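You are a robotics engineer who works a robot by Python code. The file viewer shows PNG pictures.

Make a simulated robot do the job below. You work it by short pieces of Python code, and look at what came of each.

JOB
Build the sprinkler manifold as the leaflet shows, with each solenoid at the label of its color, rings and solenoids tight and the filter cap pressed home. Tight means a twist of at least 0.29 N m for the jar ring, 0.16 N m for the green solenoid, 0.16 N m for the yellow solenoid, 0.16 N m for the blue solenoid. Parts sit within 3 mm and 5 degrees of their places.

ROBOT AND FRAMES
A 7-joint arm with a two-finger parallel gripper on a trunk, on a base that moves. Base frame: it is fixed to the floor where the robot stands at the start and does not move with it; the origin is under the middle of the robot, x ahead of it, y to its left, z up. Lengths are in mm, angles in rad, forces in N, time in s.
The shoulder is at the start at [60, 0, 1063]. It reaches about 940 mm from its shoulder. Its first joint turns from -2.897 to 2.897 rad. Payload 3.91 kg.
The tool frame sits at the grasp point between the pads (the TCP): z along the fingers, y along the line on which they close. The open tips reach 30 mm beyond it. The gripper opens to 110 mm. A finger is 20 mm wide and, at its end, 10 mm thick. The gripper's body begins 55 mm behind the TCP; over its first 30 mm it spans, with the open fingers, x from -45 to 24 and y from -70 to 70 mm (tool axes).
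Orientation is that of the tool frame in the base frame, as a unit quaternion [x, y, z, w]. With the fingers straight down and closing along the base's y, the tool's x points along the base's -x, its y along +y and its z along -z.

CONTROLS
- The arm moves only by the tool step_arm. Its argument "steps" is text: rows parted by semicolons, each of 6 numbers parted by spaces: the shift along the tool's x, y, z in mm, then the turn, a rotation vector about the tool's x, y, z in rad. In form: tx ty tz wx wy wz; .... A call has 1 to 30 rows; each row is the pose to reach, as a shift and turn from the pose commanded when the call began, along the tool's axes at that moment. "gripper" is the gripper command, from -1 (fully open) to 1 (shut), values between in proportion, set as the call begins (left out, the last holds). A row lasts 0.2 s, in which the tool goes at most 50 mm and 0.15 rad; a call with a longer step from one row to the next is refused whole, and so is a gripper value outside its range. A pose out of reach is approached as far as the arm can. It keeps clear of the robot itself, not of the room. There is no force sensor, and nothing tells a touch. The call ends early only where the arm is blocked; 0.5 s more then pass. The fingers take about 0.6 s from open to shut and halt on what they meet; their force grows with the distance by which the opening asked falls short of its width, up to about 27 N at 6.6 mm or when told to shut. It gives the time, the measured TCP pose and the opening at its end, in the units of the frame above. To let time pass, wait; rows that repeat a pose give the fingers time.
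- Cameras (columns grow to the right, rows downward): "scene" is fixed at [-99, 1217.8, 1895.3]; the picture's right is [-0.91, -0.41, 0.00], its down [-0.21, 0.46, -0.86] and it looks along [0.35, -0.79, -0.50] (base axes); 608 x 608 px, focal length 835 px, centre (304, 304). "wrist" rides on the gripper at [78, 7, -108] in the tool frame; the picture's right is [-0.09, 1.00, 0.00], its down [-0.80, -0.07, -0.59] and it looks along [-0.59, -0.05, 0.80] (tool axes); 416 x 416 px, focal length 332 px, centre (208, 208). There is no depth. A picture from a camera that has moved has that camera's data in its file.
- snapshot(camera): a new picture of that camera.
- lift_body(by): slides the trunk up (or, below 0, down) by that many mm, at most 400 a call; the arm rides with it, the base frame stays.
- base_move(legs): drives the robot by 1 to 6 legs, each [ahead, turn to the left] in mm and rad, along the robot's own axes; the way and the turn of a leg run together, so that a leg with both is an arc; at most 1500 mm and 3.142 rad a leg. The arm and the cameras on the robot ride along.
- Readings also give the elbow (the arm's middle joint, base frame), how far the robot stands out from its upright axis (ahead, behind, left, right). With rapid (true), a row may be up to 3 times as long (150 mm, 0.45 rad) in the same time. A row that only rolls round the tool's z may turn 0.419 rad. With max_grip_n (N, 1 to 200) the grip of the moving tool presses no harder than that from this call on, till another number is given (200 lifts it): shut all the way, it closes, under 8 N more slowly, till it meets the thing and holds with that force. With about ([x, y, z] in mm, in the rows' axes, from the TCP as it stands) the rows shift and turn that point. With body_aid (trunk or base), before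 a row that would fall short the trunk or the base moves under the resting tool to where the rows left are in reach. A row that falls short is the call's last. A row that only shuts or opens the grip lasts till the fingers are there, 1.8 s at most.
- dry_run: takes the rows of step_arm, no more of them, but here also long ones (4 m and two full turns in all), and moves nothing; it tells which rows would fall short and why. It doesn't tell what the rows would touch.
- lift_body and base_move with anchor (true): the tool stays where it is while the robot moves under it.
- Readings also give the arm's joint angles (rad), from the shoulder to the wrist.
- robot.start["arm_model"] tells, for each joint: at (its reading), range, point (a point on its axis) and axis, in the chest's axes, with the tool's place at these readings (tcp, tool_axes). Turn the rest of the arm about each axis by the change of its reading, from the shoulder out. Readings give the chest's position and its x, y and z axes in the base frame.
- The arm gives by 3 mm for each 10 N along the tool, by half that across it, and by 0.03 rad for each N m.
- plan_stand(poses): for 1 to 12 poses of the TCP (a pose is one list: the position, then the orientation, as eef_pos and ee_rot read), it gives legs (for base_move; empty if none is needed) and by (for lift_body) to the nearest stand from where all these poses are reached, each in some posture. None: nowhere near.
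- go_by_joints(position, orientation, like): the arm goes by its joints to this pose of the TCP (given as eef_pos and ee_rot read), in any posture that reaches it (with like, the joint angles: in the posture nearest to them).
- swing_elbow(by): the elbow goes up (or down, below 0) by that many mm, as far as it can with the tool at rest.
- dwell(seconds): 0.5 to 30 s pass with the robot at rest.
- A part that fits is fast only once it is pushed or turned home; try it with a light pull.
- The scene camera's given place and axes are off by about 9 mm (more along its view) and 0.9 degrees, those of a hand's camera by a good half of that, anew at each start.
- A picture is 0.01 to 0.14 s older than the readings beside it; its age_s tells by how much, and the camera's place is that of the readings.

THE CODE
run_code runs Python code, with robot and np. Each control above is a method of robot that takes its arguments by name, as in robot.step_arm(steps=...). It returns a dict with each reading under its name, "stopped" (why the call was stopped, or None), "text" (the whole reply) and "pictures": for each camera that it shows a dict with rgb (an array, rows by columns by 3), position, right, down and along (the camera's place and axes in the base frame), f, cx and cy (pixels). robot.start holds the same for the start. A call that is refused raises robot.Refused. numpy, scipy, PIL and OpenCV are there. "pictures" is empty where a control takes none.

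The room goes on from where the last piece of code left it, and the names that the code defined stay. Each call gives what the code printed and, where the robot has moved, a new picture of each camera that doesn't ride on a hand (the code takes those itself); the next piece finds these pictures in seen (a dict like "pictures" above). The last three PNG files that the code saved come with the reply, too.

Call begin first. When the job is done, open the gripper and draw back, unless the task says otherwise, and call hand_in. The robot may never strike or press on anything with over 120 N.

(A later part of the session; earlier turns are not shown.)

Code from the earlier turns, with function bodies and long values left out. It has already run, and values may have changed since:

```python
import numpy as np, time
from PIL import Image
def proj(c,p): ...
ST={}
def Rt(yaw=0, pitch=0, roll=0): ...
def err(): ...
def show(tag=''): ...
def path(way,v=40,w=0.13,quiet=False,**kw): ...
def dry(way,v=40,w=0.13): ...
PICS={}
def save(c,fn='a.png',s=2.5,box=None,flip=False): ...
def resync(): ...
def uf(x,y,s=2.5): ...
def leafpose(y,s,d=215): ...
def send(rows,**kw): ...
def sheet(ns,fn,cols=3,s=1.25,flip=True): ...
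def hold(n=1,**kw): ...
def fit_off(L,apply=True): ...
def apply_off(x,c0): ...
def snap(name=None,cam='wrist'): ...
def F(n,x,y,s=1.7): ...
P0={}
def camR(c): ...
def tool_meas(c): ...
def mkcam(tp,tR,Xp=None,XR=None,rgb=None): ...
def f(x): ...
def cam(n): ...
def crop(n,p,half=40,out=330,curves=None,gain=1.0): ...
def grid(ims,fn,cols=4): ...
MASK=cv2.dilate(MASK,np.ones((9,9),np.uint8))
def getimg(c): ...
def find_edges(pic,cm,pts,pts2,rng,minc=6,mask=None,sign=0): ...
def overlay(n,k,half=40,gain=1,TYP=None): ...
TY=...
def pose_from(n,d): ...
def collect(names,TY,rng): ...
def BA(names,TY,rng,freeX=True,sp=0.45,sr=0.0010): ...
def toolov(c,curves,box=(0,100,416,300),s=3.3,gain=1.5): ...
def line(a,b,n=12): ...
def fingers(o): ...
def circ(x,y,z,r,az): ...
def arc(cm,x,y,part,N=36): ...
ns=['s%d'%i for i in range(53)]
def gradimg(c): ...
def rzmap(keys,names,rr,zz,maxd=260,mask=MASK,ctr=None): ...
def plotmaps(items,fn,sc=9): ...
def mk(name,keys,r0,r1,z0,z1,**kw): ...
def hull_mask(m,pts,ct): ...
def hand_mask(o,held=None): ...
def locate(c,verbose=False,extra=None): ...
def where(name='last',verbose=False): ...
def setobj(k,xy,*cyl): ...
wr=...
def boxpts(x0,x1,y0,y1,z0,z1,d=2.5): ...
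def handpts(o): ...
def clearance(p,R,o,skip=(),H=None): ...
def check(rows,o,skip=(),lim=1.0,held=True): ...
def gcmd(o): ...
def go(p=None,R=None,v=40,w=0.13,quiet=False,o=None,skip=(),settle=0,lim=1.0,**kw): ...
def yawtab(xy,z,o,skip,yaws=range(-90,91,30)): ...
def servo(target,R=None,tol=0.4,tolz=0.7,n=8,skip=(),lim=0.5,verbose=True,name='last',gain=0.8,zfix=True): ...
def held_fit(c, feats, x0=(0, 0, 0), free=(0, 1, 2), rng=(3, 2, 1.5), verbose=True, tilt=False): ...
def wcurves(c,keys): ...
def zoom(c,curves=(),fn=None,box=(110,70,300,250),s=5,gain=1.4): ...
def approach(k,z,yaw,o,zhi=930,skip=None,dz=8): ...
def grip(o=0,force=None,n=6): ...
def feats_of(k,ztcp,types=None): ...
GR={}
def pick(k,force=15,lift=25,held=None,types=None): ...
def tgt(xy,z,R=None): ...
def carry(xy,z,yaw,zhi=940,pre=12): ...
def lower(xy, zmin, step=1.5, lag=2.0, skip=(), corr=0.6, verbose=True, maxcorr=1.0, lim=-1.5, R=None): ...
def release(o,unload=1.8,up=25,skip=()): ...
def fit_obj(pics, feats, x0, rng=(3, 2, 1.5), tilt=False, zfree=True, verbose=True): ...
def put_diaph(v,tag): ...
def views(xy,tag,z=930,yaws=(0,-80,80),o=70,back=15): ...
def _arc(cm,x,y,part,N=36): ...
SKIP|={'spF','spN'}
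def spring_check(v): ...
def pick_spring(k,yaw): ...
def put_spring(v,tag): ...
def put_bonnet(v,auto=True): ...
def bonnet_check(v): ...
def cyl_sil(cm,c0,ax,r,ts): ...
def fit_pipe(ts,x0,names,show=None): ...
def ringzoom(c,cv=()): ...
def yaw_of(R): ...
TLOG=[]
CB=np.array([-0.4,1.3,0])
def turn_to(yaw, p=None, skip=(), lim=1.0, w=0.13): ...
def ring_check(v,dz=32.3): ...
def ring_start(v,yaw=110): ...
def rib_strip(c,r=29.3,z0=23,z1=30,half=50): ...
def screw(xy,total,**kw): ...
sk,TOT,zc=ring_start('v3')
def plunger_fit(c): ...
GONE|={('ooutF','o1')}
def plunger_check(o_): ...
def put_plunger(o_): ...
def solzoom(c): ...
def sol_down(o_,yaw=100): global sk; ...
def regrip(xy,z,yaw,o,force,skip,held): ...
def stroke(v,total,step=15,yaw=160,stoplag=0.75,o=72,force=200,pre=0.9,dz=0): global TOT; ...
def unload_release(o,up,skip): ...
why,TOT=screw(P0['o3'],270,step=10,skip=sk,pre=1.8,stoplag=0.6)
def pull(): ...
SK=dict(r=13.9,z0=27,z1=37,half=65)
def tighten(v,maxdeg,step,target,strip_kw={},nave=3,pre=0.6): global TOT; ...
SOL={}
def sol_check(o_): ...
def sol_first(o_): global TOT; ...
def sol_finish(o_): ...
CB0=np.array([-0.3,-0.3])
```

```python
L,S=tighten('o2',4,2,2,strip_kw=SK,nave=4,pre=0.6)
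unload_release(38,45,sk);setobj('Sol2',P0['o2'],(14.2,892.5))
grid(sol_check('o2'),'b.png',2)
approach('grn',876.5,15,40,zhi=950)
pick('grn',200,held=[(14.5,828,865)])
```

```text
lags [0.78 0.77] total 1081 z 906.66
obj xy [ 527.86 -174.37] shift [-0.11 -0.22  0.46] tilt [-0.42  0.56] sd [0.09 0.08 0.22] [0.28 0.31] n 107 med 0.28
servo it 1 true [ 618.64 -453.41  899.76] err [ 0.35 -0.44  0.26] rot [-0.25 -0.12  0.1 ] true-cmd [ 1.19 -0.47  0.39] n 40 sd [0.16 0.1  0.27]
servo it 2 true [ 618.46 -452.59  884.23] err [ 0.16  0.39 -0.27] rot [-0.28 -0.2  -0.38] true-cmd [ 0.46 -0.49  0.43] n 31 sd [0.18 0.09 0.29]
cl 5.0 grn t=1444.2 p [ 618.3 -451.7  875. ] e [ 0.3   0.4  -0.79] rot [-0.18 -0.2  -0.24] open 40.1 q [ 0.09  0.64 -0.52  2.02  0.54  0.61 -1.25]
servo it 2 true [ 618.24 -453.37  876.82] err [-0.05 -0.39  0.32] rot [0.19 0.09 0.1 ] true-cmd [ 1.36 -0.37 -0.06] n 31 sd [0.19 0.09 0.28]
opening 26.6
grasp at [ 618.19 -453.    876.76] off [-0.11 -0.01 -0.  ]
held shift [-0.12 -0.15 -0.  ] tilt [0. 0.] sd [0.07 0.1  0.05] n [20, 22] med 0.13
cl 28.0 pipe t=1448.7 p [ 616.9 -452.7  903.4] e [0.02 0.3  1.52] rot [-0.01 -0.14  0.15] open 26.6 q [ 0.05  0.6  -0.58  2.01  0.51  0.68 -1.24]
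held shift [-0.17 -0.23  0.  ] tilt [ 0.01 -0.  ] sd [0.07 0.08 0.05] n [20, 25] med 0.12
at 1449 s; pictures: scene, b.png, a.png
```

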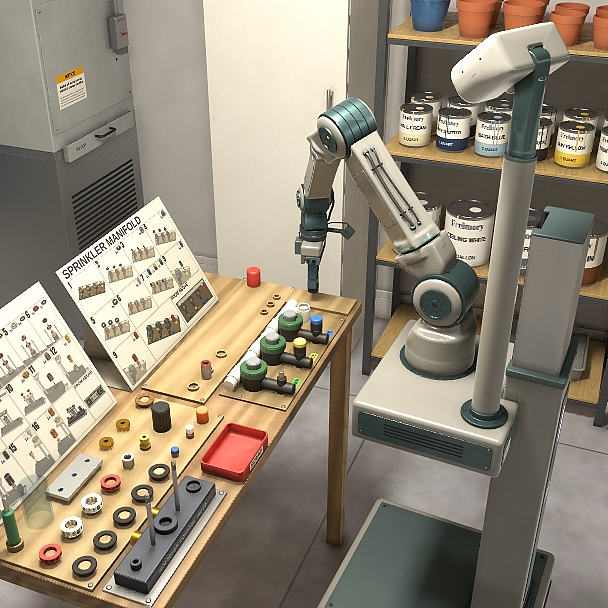

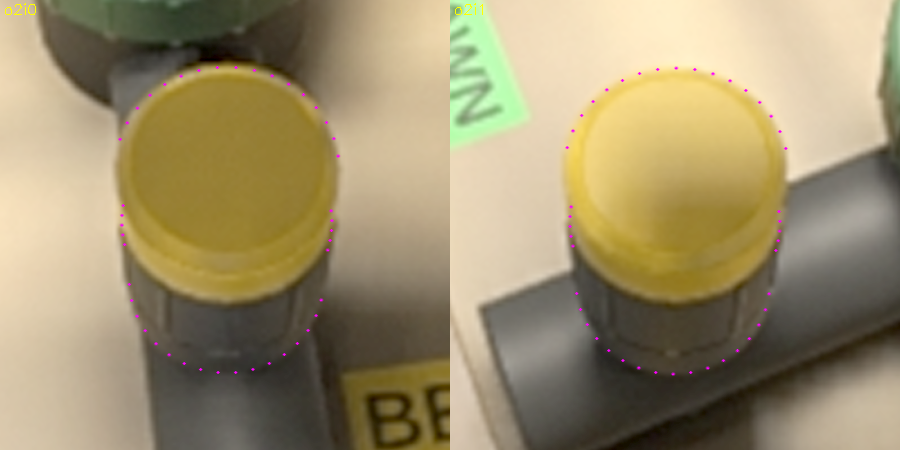

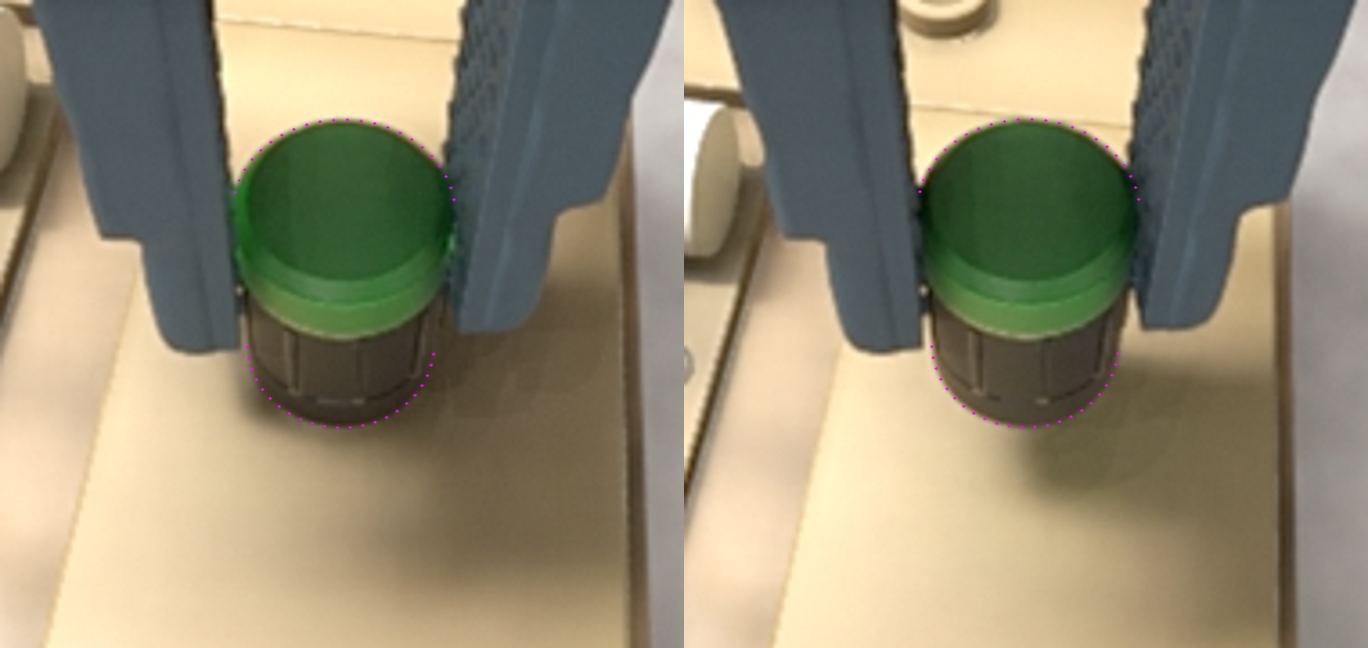

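```python
GR['x']=np.array([-0.14,-0.12,0,0,0])
sol_first('o1');print(ST['r']['elbow'],ST['q'])
```

```text
servo it 1 true [522.37 -69.2  942.69] err [-0.03  0.34  0.23] rot [-0.02 -0.15  0.01] true-cmd [ 0.42 -0.58  0.81] n 67 sd [0.11 0.12 0.22]
servo it 8 true [522.63 -69.59 932.26] err [ 0.23 -0.04 -0.2 ] rot [-0.06 -0.13 -0.02] true-cmd [ 0.98 -0.33 -0.89] n 58 sd [0.11 0.12 0.2 ]
  z 930.74 lag 0.39 xyerr [ 0.35 -0.11] cmdxy [-0.89  0.31] rot [-0.01 -0.04  0.01] o 26.6
  z 929.36 lag 1.00 xyerr [0.43 0.04] cmdxy [-1.1   0.37] rot [-0.03 -0.06  0.01] o 26.6
  z 927.04 lag 0.68 xyerr [-0.56 -0.31] cmdxy [-1.36  0.35] rot [ 0.02 -0.09  0.  ] o 26.6
  z 925.28 lag 0.92 xyerr [-0.04  0.42] cmdxy [-1.03  0.54] rot [-0.02 -0.1  -0.  ] o 26.6
  z 923.00 lag 0.65 xyerr [-0.04  0.46] cmdxy [-1.01  0.29] rot [-0.02 -0.03  0.02] o 26.6
  z 920.32 lag -0.03 xyerr [ 0.35 -0.33] cmdxy [-0.98  0.01] rot [-0.03 -0.03  0.01] o 26.6
  z 919.17 lag 0.82 xyerr [ 0.14 -0.23] cmdxy [-1.19  0.21] rot [-0.02 -0.03 -0.  ] o 26.6
  z 916.64 lag 0.29 xyerr [ 0.21 -0.02] cmdxy [-1.27  0.35] rot [-0.03 -0.12  0.1 ] o 26.6
  z 915.02 lag 0.66 xyerr [ 0.18 -0.01] cmdxy [-1.4   0.36] rot [ 0.07 -0.11  0.03] o 26.6
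  z 913.84 lag 0.09 xyerr [0.18 0.28] cmdxy [-1.51  0.36] rot [-0.03 -0.13  0.05] o 26.6
  z 913.31 lag 0.65 xyerr [-0.17 -0.74] cmdxy [-1.61  0.19] rot [ 0.02 -0.06  0.02] o 26.6
  z 911.88 lag 0.42 xyerr [-0.49  0.22] cmdxy [-1.5   0.63] rot [-0.02 -0.02 -0.03] o 26.6
  z 910.49 lag 0.24 xyerr [-0.26 -0.61] cmdxy [-1.21  0.5 ] rot [ 0.03 -0.08  0.01] o 26.6
  z 908.66 lag -0.40 xyerr [ 0.21 -0.22] cmdxy [-1.05  0.86] rot [-0.05  0.1   0.06] o 26.7
  z 908.60 lag 0.74 xyerr [ 0.15 -0.25] cmdxy [-1.18  0.99] rot [-0.    0.04  0.06] o 26.6
  z 908.58 lag 1.93 xyerr [ 0.09 -0.2 ] cmdxy [-1.27  1.14] rot [-0.05 -0.    0.04] o 26.6
  z 908.55 lag 3.09 xyerr [ 0.09 -0.18] cmdxy [-1.33  1.27] rot [-0.06 -0.01  0.03] o 26.6
bottom at 860.0877604911094
stop: total turned 270
z [908.6 908.4 908.6 908.5 908.2 908.6 908.4 907.8 908.2 908.  907.6 907.4 908.3 908.  907.6 907.9 908.1 907.9]
lag [ 0.12  0.11  0.2   0.11 -0.05  0.06  0.28  0.1   0.12  0.19 -0.04  0.32  0.23  0.15  0.18 -0.15 -0.15 -0.04]
pull: rose 0.11489352557873644
[273.0, 41.4, 1331.9] [-1.56  0.75 -1.28  2.4   1.08  0.83  2.43]
at 1488 s; pictures: scene, a.png, b.png
```

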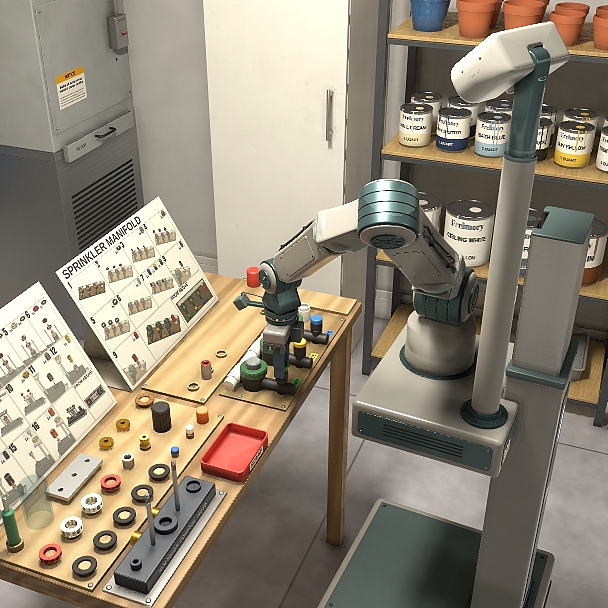

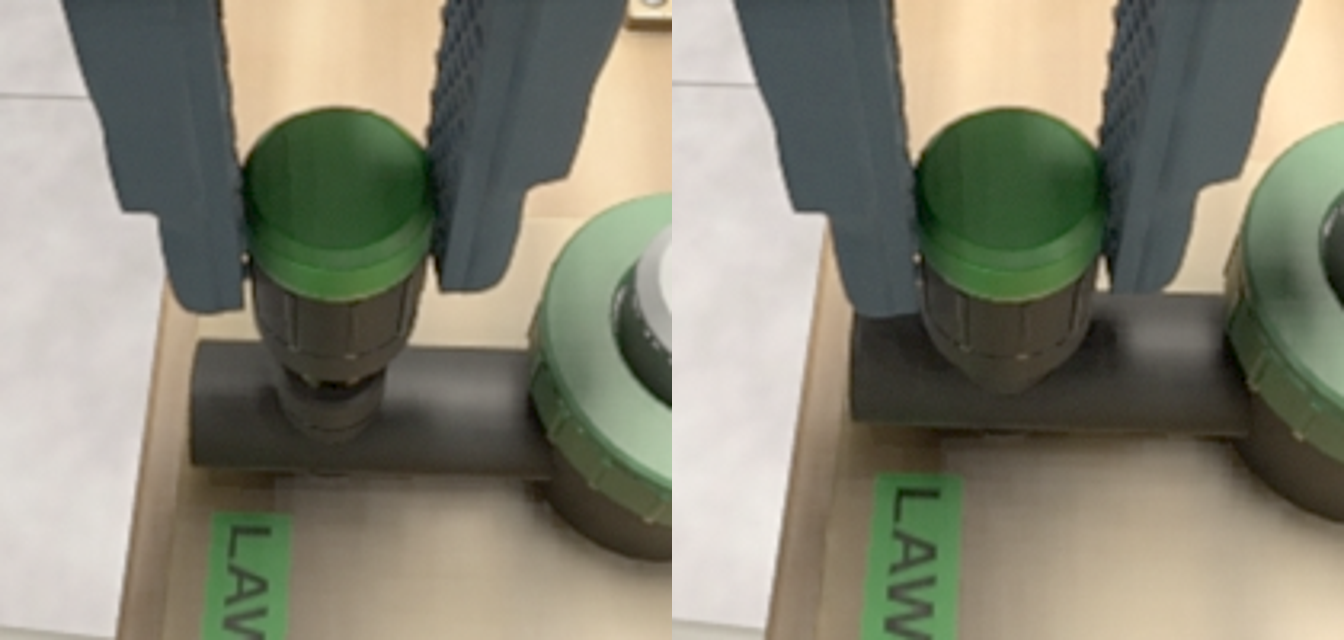

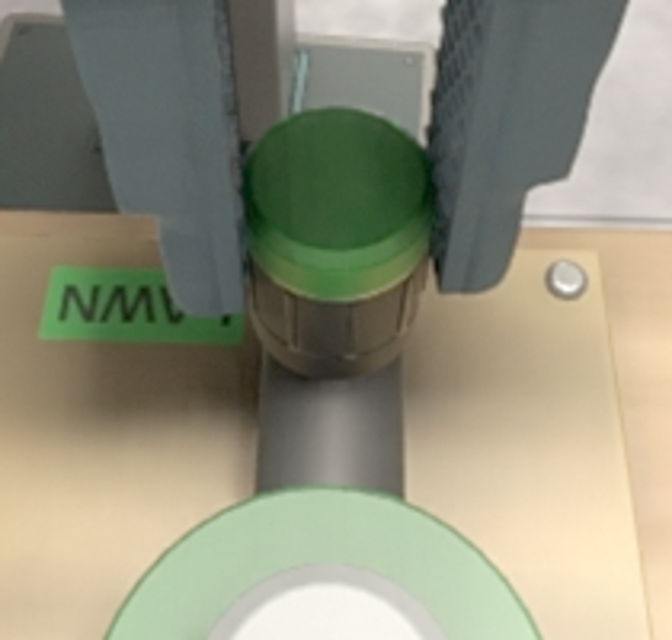

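```python
CB0=np.array([-0.9,0.4])
sol_finish('o1')
```

```text
elbow [273.0, 41.4, 1331.9] [-1.56  0.75 -1.28  2.4   1.08  0.83  2.43]
servo it 0 true [522.71 -69.72 908.3 ] err [ 0.22 -0.34 -0.25] rot [-0.03 -0.12  0.23] true-cmd [ 1.12 -0.74 -0.25] n 53 sd [0.11 0.1  0.19]
opening 26.8
regrip at [522.76 -69.76 908.32] -0.4009874556526038
stop: total turned 315
z [908.5 908.5 908.4 908.6 908.4 908.5 908.7 908.4 908.2 908.5 908.6 908.1 907.5 907.6 907.4 907.3 907.1 907.3 907.6 907.8 908.3]
lag [-0.08  0.07  0.03  0.19  0.12 -0.01  0.13  0.09  0.09  0.05  0.05  0.07 -0.17 -0.16  0.25 -0.06  0.35  0.23 -0.13  0.11  0.15]
total 585
servo it 1 true [522.6  -69.27 908.65] err [ 0.1   0.12 -0.24] rot [ 0.04 -0.18 -0.09] true-cmd [ 0.72 -0.42 -0.34] n 52 sd [0.11 0.1  0.19]
opening 27.1
regrip at [522.55 -69.56 908.93] -0.1255152689466904
stop: total turned 315
z [908.9 909.1 908.8 908.9 908.9 908.6 908.8 908.6 908.4 909.3 909.1 908.5 908.3 908.2 908.4 908.2 908.3 908.1 908.1 908.2 908.1]
lag [ 0.07  0.21  0.12  0.07 -0.05 -0.08  0.27 -0.11  0.27  0.02  0.19 -0.09 -0.08 -0.07  0.12 -0.07 -0.02  0.09  0.29 -0.07  0.07]
total 900
servo it 3 true [522.19 -69.34 907.95] err [-0.31  0.04 -0.71] rot [0.18 0.22 0.01] true-cmd [ 1.09 -1.58 -0.74] n 52 sd [0.1  0.1  0.18]
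opening 26.7
regrip at [522.05 -69.4  908.09] 0.39102412779851464
stop: total turned 120
z [908.2 908.3 908.  908.2 908.  907.8 908.1 907.9]
lag [ 0.08  0.12 -0.02 -0.06  0.04  0.09  0.02  0.18]
total 1020
base 0.05592375134935358
lags [ 0.08 -0.02  0.16  0.03  0.28  0.15  0.16  0.41  0.24  0.12  0.32  0.4   0.19  0.17  0.39  0.29  0.79  0.72  0.64  0.61] total 1080 z 906.65
elbow [321.4, -77.2, 1404.1] [-1.16  0.4  -0.74  2.4   0.56  0.51  0.36]
at 1579 s; pictures: scene, b.png, a.png
```

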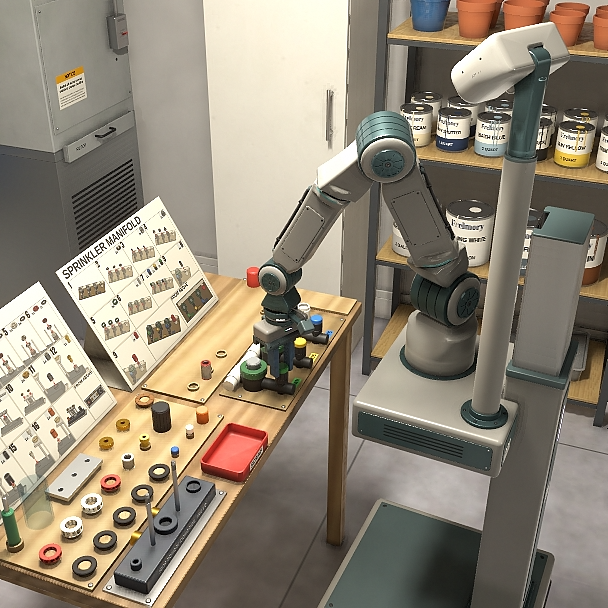

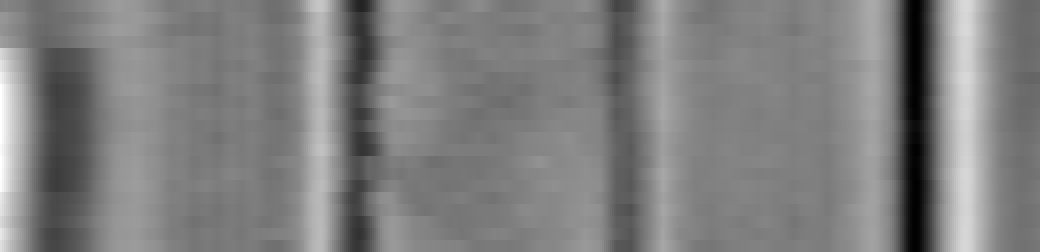

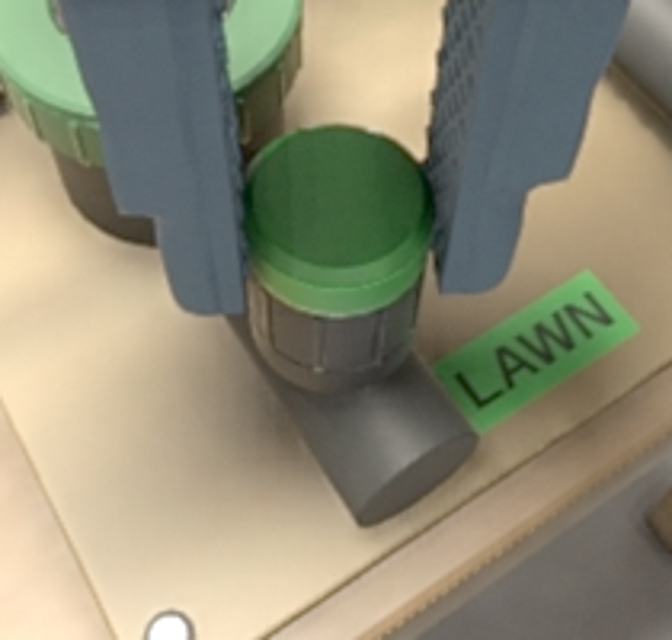

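```python
L,S=tighten('o1',6,2,0.85,strip_kw=SK,nave=2,pre=0.6)
unload_release(38,45,sk);setobj('Sol1',P0['o1'],(14.2,892.5))
grid(sol_check('o1'),'b.png',2)
go([620,-60,950],Rt(0))
GONE.discard('scr');_sk=set(SKIP);SKIP|={'scrF','scrin'}
SCV=views(P0['scr'],'scri',935,yaws=(-70,0,70),o=60,back=0)
SF=[('far',11.16,866.17),('near',8.18,867.29),('near',10.8,828.4)]
x,cf=fit_obj([PICS[n] for n in SCV],SF[:2],P0['scr'],rng=(2,1.5,1.0));SCX=x
grid([crop(n,np.r_[P0['scr'][:2],850],50,440,cf(PICS[n]),1.3) for n in SCV],'a.png',3)
print([PICS[n]['n'] for n in SCV])
```

```text
lags [0.75 0.8  0.84] total 1086 z 907.30
obj xy [522.59 -69.48] shift [ 0.09 -0.1  -0.92] tilt [-0.1  -0.47] sd [0.09 0.08 0.21] [0.29 0.29] n 108 med 0.26
cl 27.5 Sol1 t=1590.0 p [620.6 -60.9 950.1] e [ 0.6 -0.9  0.1] rot [0.11 0.   0.23] open 60.1 q [-1.03  0.48 -0.76  2.08  0.49  0.76 -0.05]
obj xy [693.97 -46.62] shift [-0.54  0.25  0.92] tilt [-0. -0.] sd [0.07 0.06 0.13] [0.06 0.06] n 130 med 0.25
[25, 0, 7]
at 1595 s; pictures: scene, b.png, a.png
```

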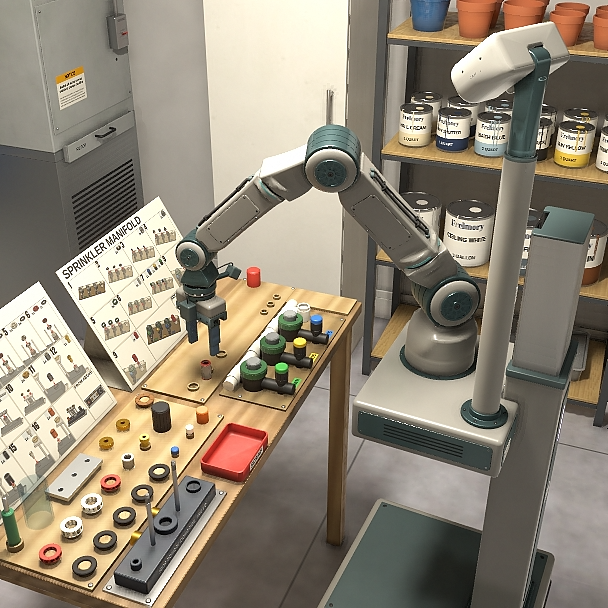

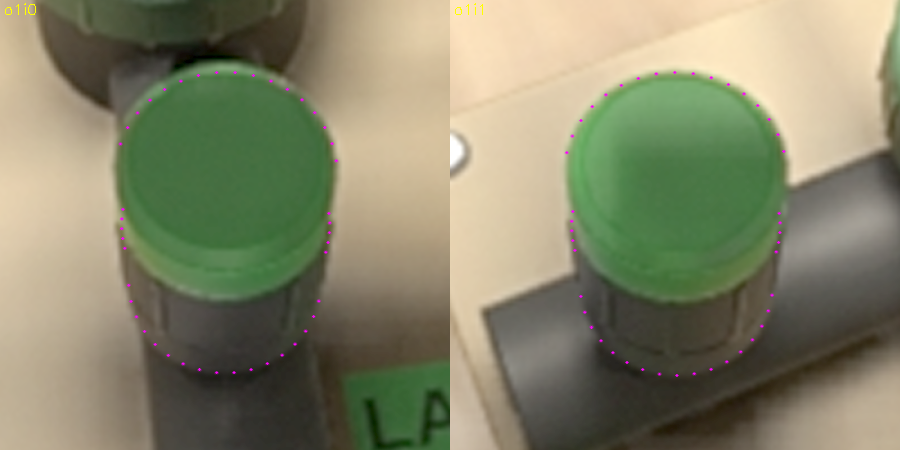

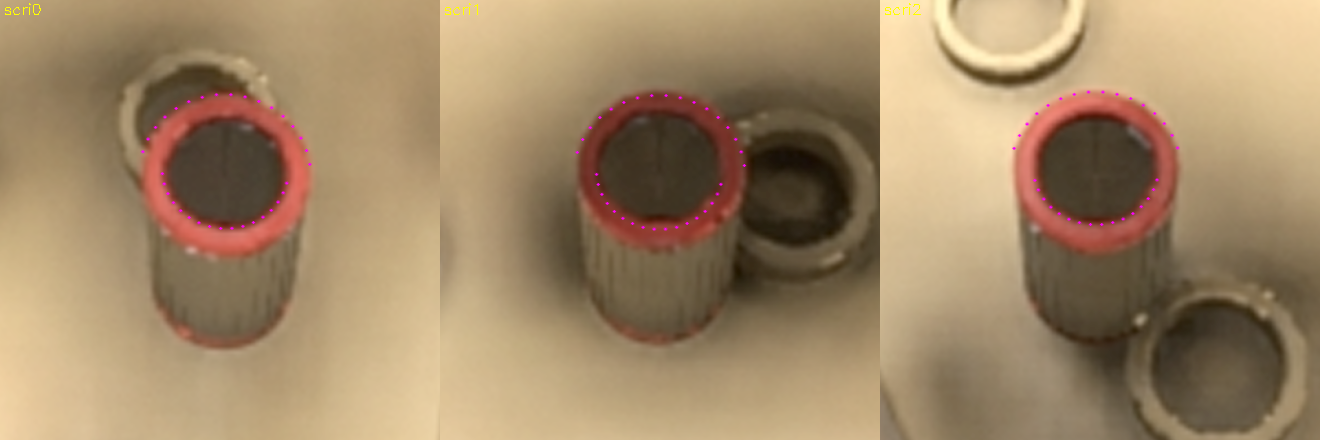

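```python
P0['wr1']=wr[0][0].copy();P0['wr2']=wr[1][0].copy()
def vis(n,p,maxd=270):
    cm=cam(n);u,v=proj(cm,p);return np.linalg.norm(p-cm['position'])<maxd and (p-cm['position'])@cm['along']>60 and 20<u<396 and 20<v<396 and not MASK[int(v),int(u)]
WF=[('near',10.3,833.3),('far',13.0,833.0)]
ims=[]
for k in('wr1','wr2'):
    nn_=[n for n in ns if vis(n,P0[k])]
    x,cf=fit_obj([PICS[n] for n in nn_],WF,P0[k],rng=(2.5,1.5,1.0));P0[k][:2]=x[:2]
    ims+=[crop(n,P0[k],30,300,cf(PICS[n])) for n in nn_[:4]]
grid(ims,'a.png',4)
rr=np.arange(6,17,.25);zz=np.arange(824,840,.25)
plotmaps([('wr',rzmap(['wr1','wr2'],ns,rr,zz),rr,zz),mk('scr',['scr'],6,14,822,874) if False else ('wr2',rzmap(['wr2'],ns,rr,zz),rr,zz)],'b.png',sc=28)
```

```text
obj xy [703.72 -68.  ] shift [0.27 0.23 0.02] tilt [-0. -0.] sd [0.1  0.09 0.27] [0.06 0.06] n 81 med 0.28
obj xy [ 707.37 -135.99] shift [ 0.17  0.01 -0.36] tilt [-0.  0.] sd [0.08 0.09 0.36] [0.06 0.06] n 131 med 0.29
code22:33: RuntimeWarning: invalid value encountered in divide
  im=cv2.applyColorMap((255*(E-E.min())/(E.max()-E.min())).astype(np.uint8)[::-1],cv2.COLORMAP_INFERNO)[...,::-1]
code22:33: RuntimeWarning: invalid value encountered in cast
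  im=cv2.applyColorMap((255*(E-E.min())/(E.max()-E.min())).astype(np.uint8)[::-1],cv2.COLORMAP_INFERNO)[...,::-1]
at 1595 s; pictures: a.png, b.png
```

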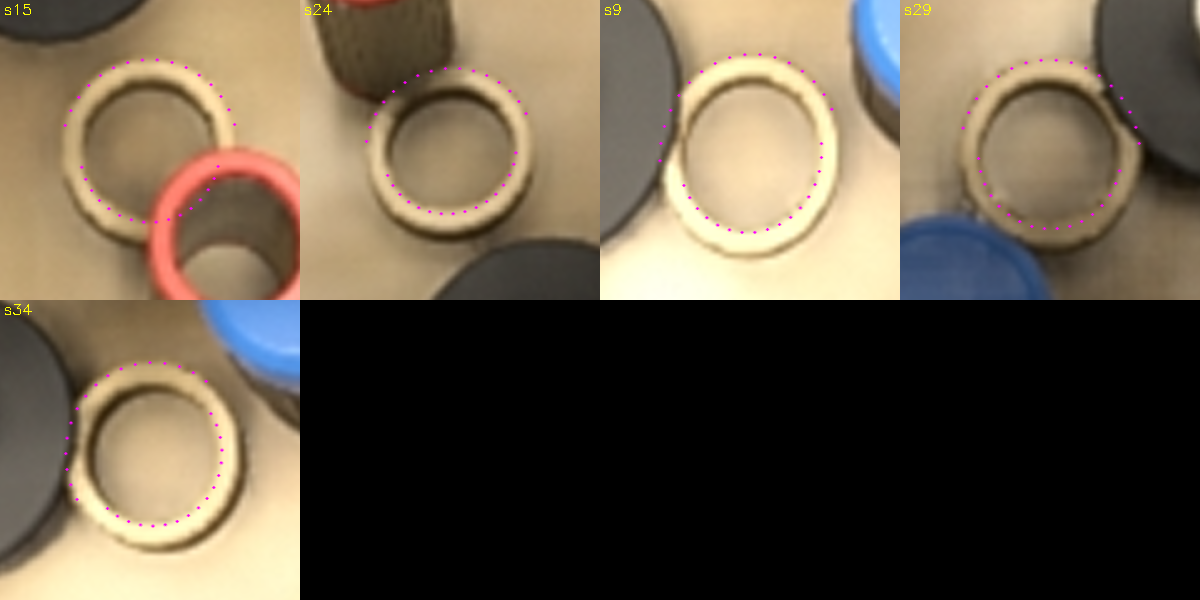

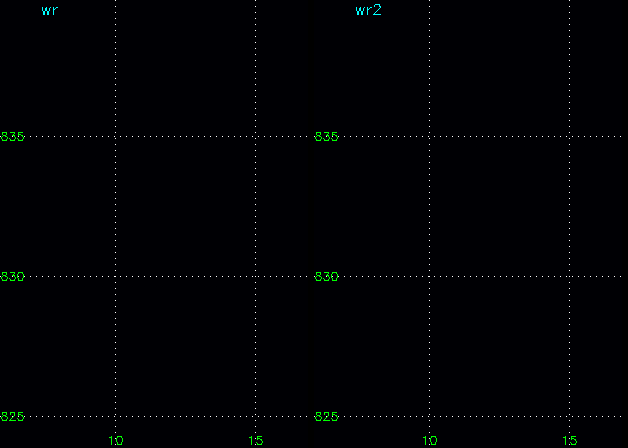

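```python
TY['wrN']=(['wr1','wr2'],'near',10.3,833.15);TY['wrF']=(['wr1','wr2'],'far',13.0,832.85)
for n in SCV: locate(PICS[n],True)
x,cf=fit_obj([PICS[n] for n in SCV],SF[:2],P0['scr'],rng=(2,1.5,1.0),zfree=False)
P0['scr'][:2]=x[:2];setobj('scr',P0['scr'],(11.2,867.5));SKIP-={'scrF','scrin'}
print(yawtab(P0['scr'],879,34,{'scr'}))
approach('scr',879,-30,34,zhi=935)
pick('scr',12,held=[(11.5,828,868)])
x2,cv=held_fit(PICS['g1'],[('near',10.9,GR['z']-828.6)],free=(0,1));zoom(PICS['g1'],cv,'b.png',box=(150,100,260,230),s=6)
```

```text
loc [696.16 -48.04 935.05] d [ 0.51  0.39 -0.11] sd [0.13 0.2  0.29] n 78 med 0.32
  loc [694.9  -46.8  934.43] d [-1.15  0.45 -0.4 ] sd [0.18 0.17 0.34] n 64 med 0.26
  loc [695.92 -47.1  934.8 ] d [-0.37 -0.9   0.05] sd [0.13 0.16 0.35] n 40 med 0.38
obj xy [693.9  -46.58] shift [-0.61  0.28 -0.01] tilt [-0.  0.] sd [0.06 0.06 0.02] [0.06 0.06] n 134 med 0.28
-90:13pipe -60:13pipe -30:14wr1 0:14wr1 30:14wr1 60:14pipe 90:13pipe
servo it 1 true [693.66 -45.85 902.39] err [-0.23  0.74  0.39] rot [-0.09 -0.15 -0.13] true-cmd [ 0.14  0.07 -0.24] n 55 sd [0.11 0.14 0.24]
servo it 2 true [693.44 -46.08 887.59] err [-0.46  0.5   0.59] rot [-0.07 -0.21 -0.14] true-cmd [0.84 0.24 0.07] n 45 sd [0.09 0.13 0.2 ]
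cl 5.4 scr t=1603.1 p [693.9 -47.9 878.4] e [ 1.3  -1.58 -1.12] rot [ 0.15  0.18 -0.3 ] open 34.0 q [-0.91  0.79 -0.73  1.85  0.73  0.79  0.3 ]
servo it 8 true [694.43 -46.15 878.77] err [ 0.54  0.43 -0.23] rot [-0.08 -0.05 -0.02] true-cmd [ 1.39 -0.62 -0.09] n 52 sd [0.08 0.14 0.18]
opening 20.9
grasp at [693.97 -45.87 879.22] off [-0.29 -0.65  0.  ]
held shift [-0.21 -0.58  0.  ] tilt [-0.  0.] sd [0.08 0.1  0.05] n [17, 23] med 0.19
cl 24.9 wr1 t=1611.4 p [693.5 -44.9 904.5] e [0.46 0.64 0.63] rot [-0.19 -0.07  0.03] open 20.9 q [-0.95  0.75 -0.78  1.84  0.69  0.84  0.33]
held shift [-0.22 -0.27 -0.  ] tilt [-0. -0.] sd [0.08 0.1  0.05] n [17, 23] med 0.15
held shift [ 0.01  0.15 -0.  ] tilt [0. 0.] sd [0.11 0.12 0.05] n [25] med 0.22
at 1611 s; pictures: scene, a.png, b.png
```

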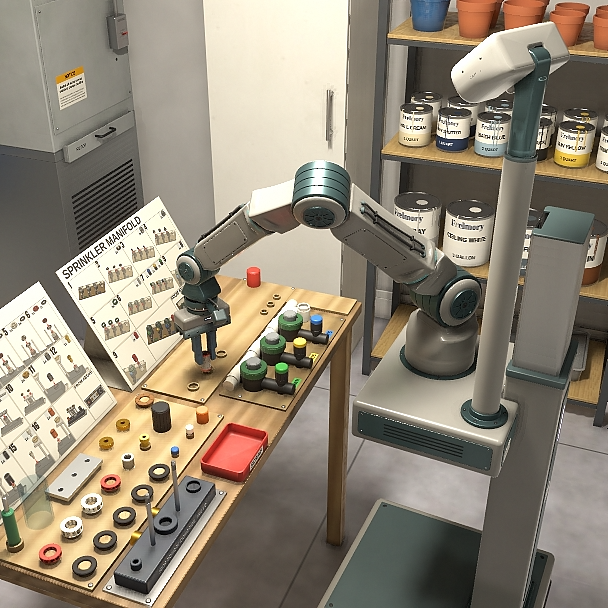

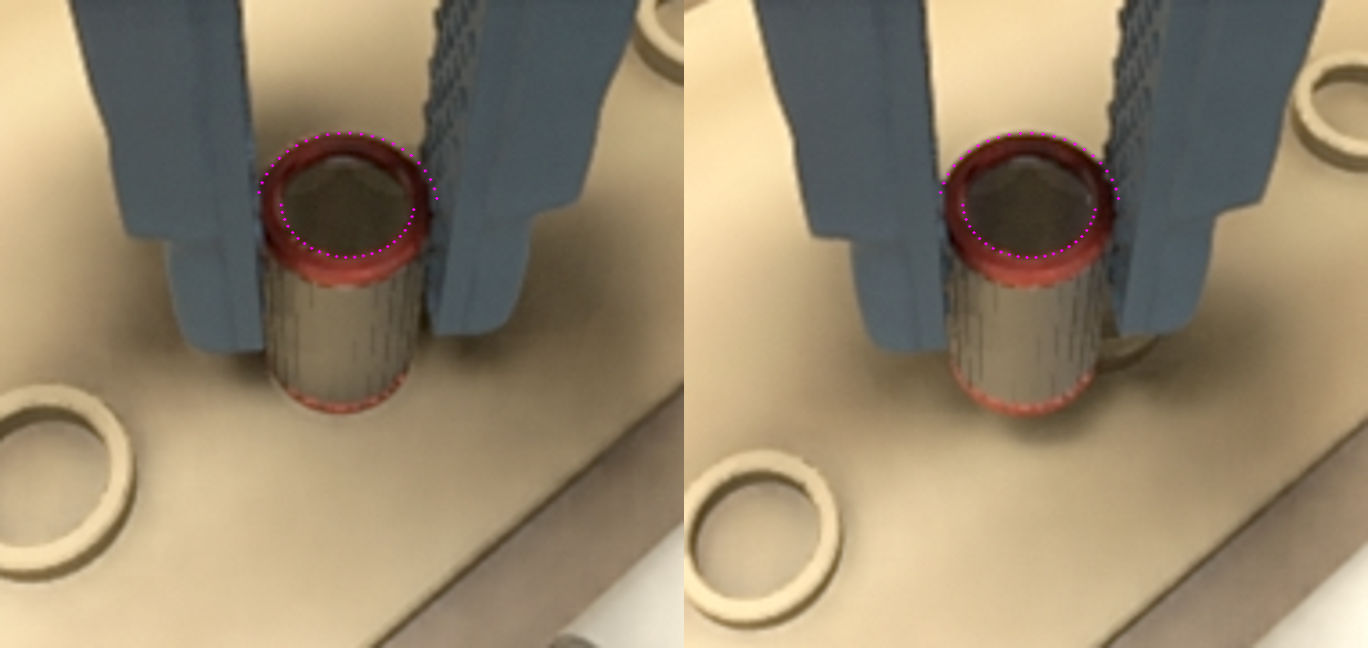

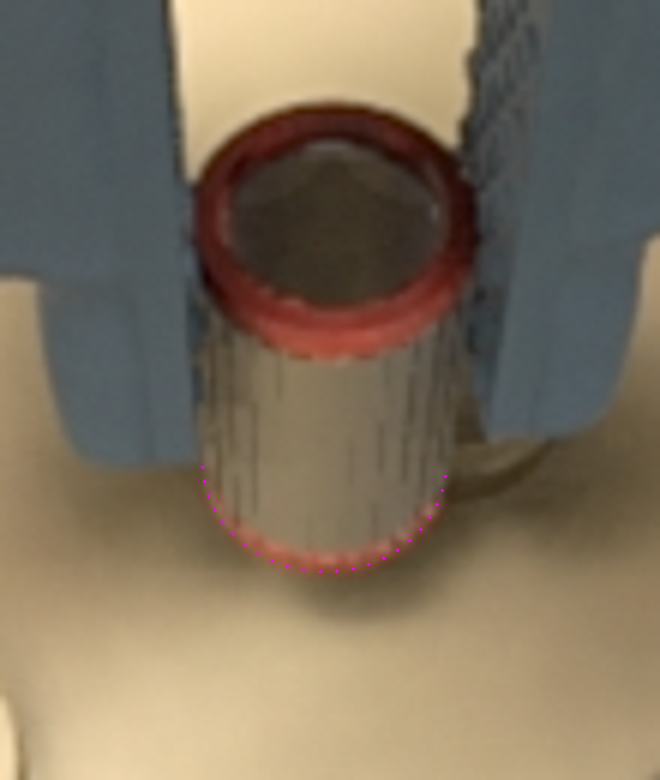

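```python
GR['x']=np.array([-0.1,-0.1,0,0,0])
HOU=np.array([602.52,-360.54]);z0=GR['z']+34.7
carry(HOU,z0+3,0,zhi=965,pre=10)
a=solzoom(PICS['last']);GONE|={('houiN','hou'),('houF','hou')}
p,l=lower(HOU,z0-16,step=1.1,lag=2.2,skip={'hou'})
print('depth',z0-p[2])
grid([a,solzoom(PICS['last'])],'a.png',2)
```

```text
servo it 2 true [ 601.88 -361.    926.93] err [-0.54 -0.56  0.01] rot [-0.23 -0.29  0.26] true-cmd [ 0.44 -0.97  0.03] n 39 sd [0.16 0.14 0.29]
servo it 0 true [ 602.1  -360.59  916.39] err [-0.32 -0.15 -0.53] rot [-0.25 -0.26  0.32] true-cmd [ 0.66 -0.56 -0.51] n 24 sd [0.18 0.16 0.32]
  z 915.00 lag -0.31 xyerr [-0.07  0.18] cmdxy [-0.79  0.5 ] rot [ 0.   -0.33  0.06] o 20.9
  z 913.93 lag -0.28 xyerr [-0.11  0.11] cmdxy [-0.75  0.39] rot [-0.07 -0.38  0.08] o 20.9
  z 913.90 lag 0.80 xyerr [-1.24 -0.42] cmdxy [-0.68  0.32] rot [ 0.05 -0.41  0.09] o 20.9
  z 912.64 lag 0.63 xyerr [-0.    0.12] cmdxy [0.06 0.57] rot [ 0.01 -0.35  0.08] o 20.9
  z 911.97 lag 1.06 xyerr [ 0.14 -0.17] cmdxy [0.06 0.5 ] rot [ 0.07 -0.13  0.07] o 20.9
  z 910.21 lag 0.41 xyerr [0.45 0.1 ] cmdxy [-0.02  0.6 ] rot [ 0.09 -0.13  0.08] o 20.9
  z 909.23 lag 0.52 xyerr [0.4  0.08] cmdxy [-0.29  0.54] rot [ 0.04 -0.17  0.09] o 20.9
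  z 908.31 lag 0.70 xyerr [ 0.28 -0.01] cmdxy [-0.53  0.5 ] rot [ 0.07 -0.17  0.1 ] o 20.9
  z 907.05 lag 0.54 xyerr [0.39 0.13] cmdxy [-0.69  0.5 ] rot [ 0.05 -0.09  0.1 ] o 20.9
  z 907.51 lag 2.10 xyerr [ 0.   -0.17] cmdxy [-0.93  0.42] rot [ 0.09 -0.13  0.12] o 20.9
  z 907.54 lag 3.23 xyerr [ 0.03 -0.19] cmdxy [-0.93  0.52] rot [ 0.09 -0.15  0.12] o 20.9
depth 6.378595356939513
at 1624 s; pictures: scene, a.png
```

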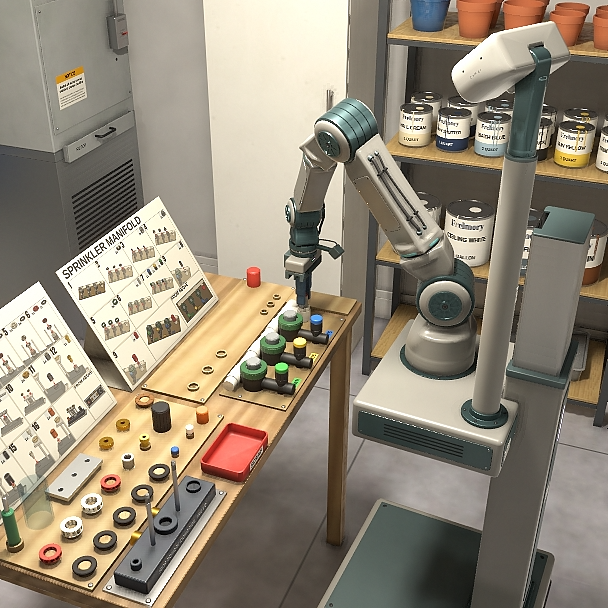

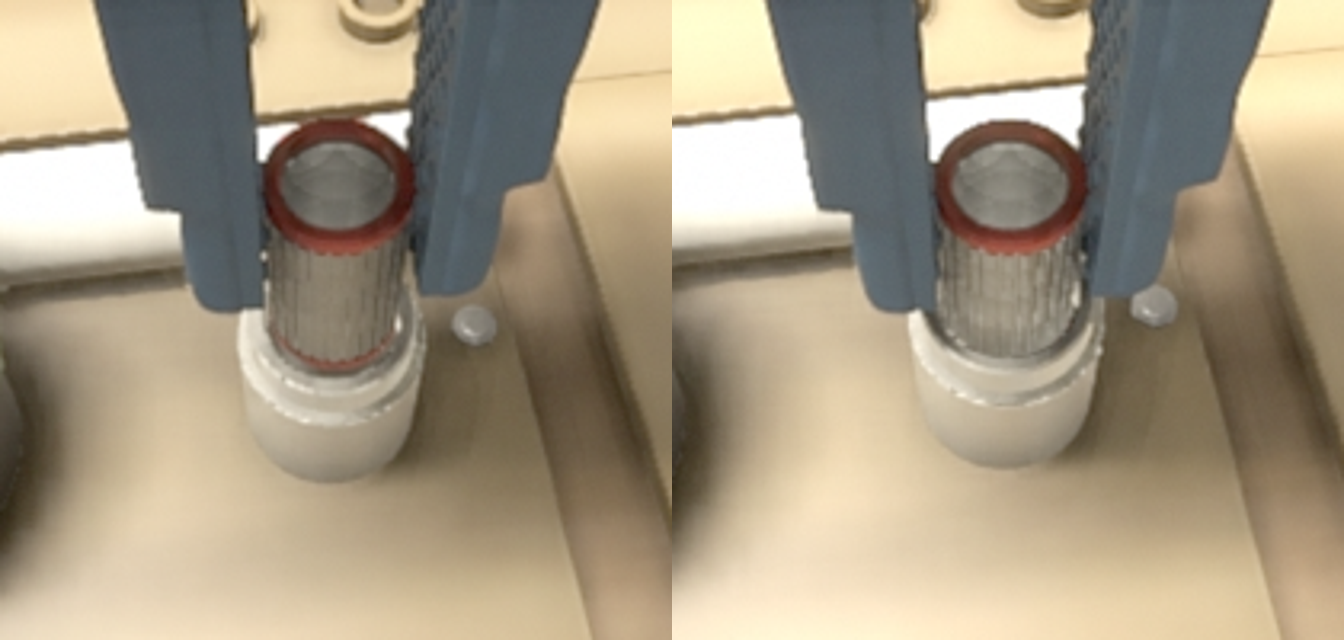

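```python
release(32,unload=2.4,up=40);setobj('SCR',HOU,(11.2,896))
n_=views(HOU,'scj',950,yaws=(-70,0,70),o=60,back=0)
x,cf=fit_obj([PICS[n] for n in n_],[('far',11.16,866.17+28.2),('near',8.18,867.29+28.2),('side',10.7,875),('side',10.7,868)],HOU,rng=(2,1.5,1.0),tilt=True);SCRX=x
print([PICS[n]['n'] for n in n_])
grid([crop(n,np.r_[HOU,870],60,440,cf(PICS[n]),1.2) for n in n_],'a.png',3)
```

```text
released, opening 31.9
obj xy [ 602.79 -360.58] shift [ 0.27 -0.04 -0.93] tilt [ 0.32 -0.03] sd [0.06 0.06 0.13] [0.28 0.29] n 186 med 0.27
[20, 28, 51]
at 1634 s; pictures: scene, a.png
```

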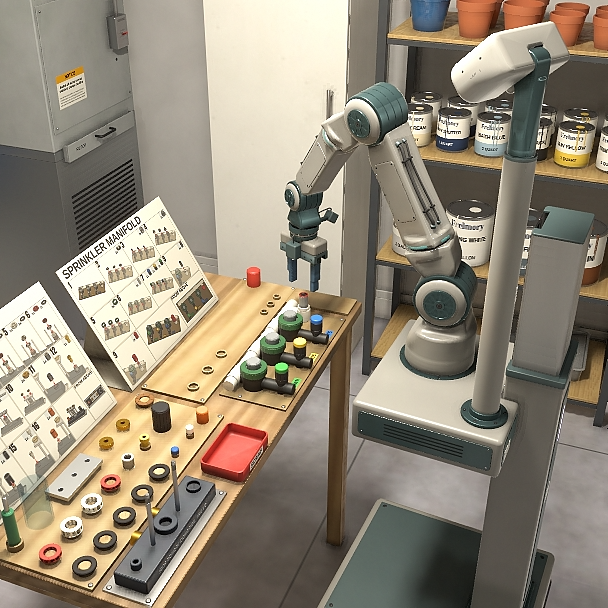

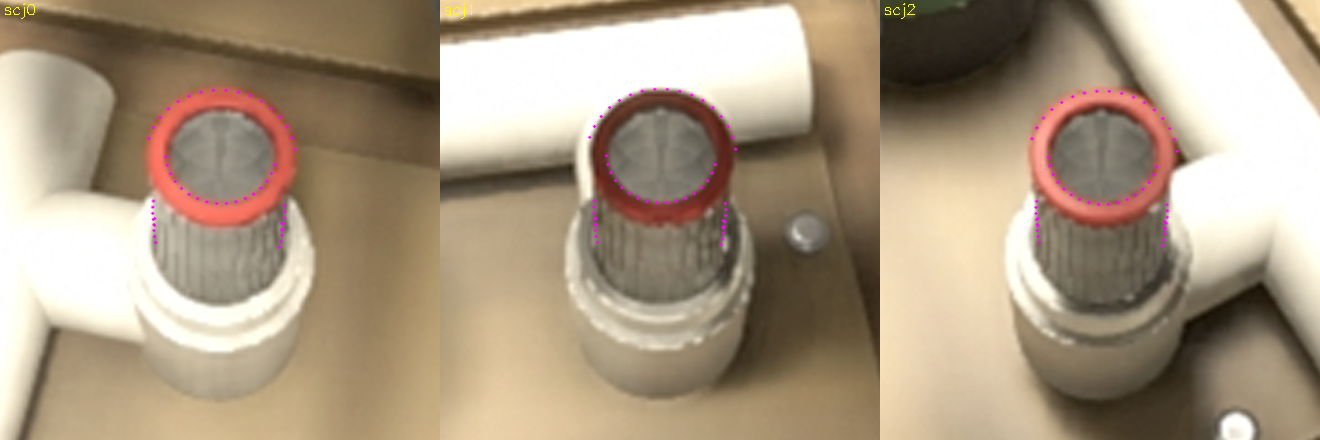

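```python
TY['SCRF']=(['hou'],'far',11.16,866.17+27.3);SKIP|={'SCRF'}
approach('cap',872,0,50,zhi=950)
pick('cap',200,held=[(18.2,828,871)])
grid([solzoom(PICS[n]) for n in('g0','g1')],'b.png',2)
```

```text
servo it 2 true [ 790.99 -460.78  895.09] err [0.29 0.61 0.09] rot [ 0.11 -0.01  0.2 ] true-cmd [1.37 0.12 0.94] n 34 sd [0.17 0.09 0.28]
servo it 1 true [ 790.53 -461.    879.96] err [-0.17  0.39 -0.04] rot [ 0.08  0.01 -0.35] true-cmd [ 0.76  0.13 -0.12] n 34 sd [0.16 0.09 0.25]
cl 6.8 cap t=1641.5 p [ 791.3 -461.2  871.4] e [ 1.53 -0.07 -0.67] rot [ 0.29  0.   -0.15] open 50.1 q [ 0.    1.   -0.65  1.38  0.66  0.99 -0.81]
servo it 2 true [ 790.8  -461.06  871.62] err [ 0.11  0.33 -0.38] rot [-0.13 -0.09 -0.13] true-cmd [ 1.18 -0.21  0.15] n 33 sd [0.16 0.09 0.23]
opening 34.7
grasp at [ 790.78 -461.14  871.55] off [ 0.08 -0.24  0.  ]
held shift [ 0.11 -0.07  0.  ] tilt [ 0. -0.] sd [0.07 0.08 0.05] n [20, 25] med 0.12
cl 24.1 board t=1646.3 p [ 790.5 -462.1  895.9] e [ 0.88 -1.25 -0.57] rot [ 0.06 -0.15 -0.11] open 34.7 q [-0.    0.96 -0.66  1.38  0.63  1.02 -0.8 ]
held shift [ 0.19 -0.13 -0.01] tilt [0.01 0.01] sd [0.07 0.08 0.05] n [20, 25] med 0.11
at 1646 s; pictures: scene, a.png, b.png
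```

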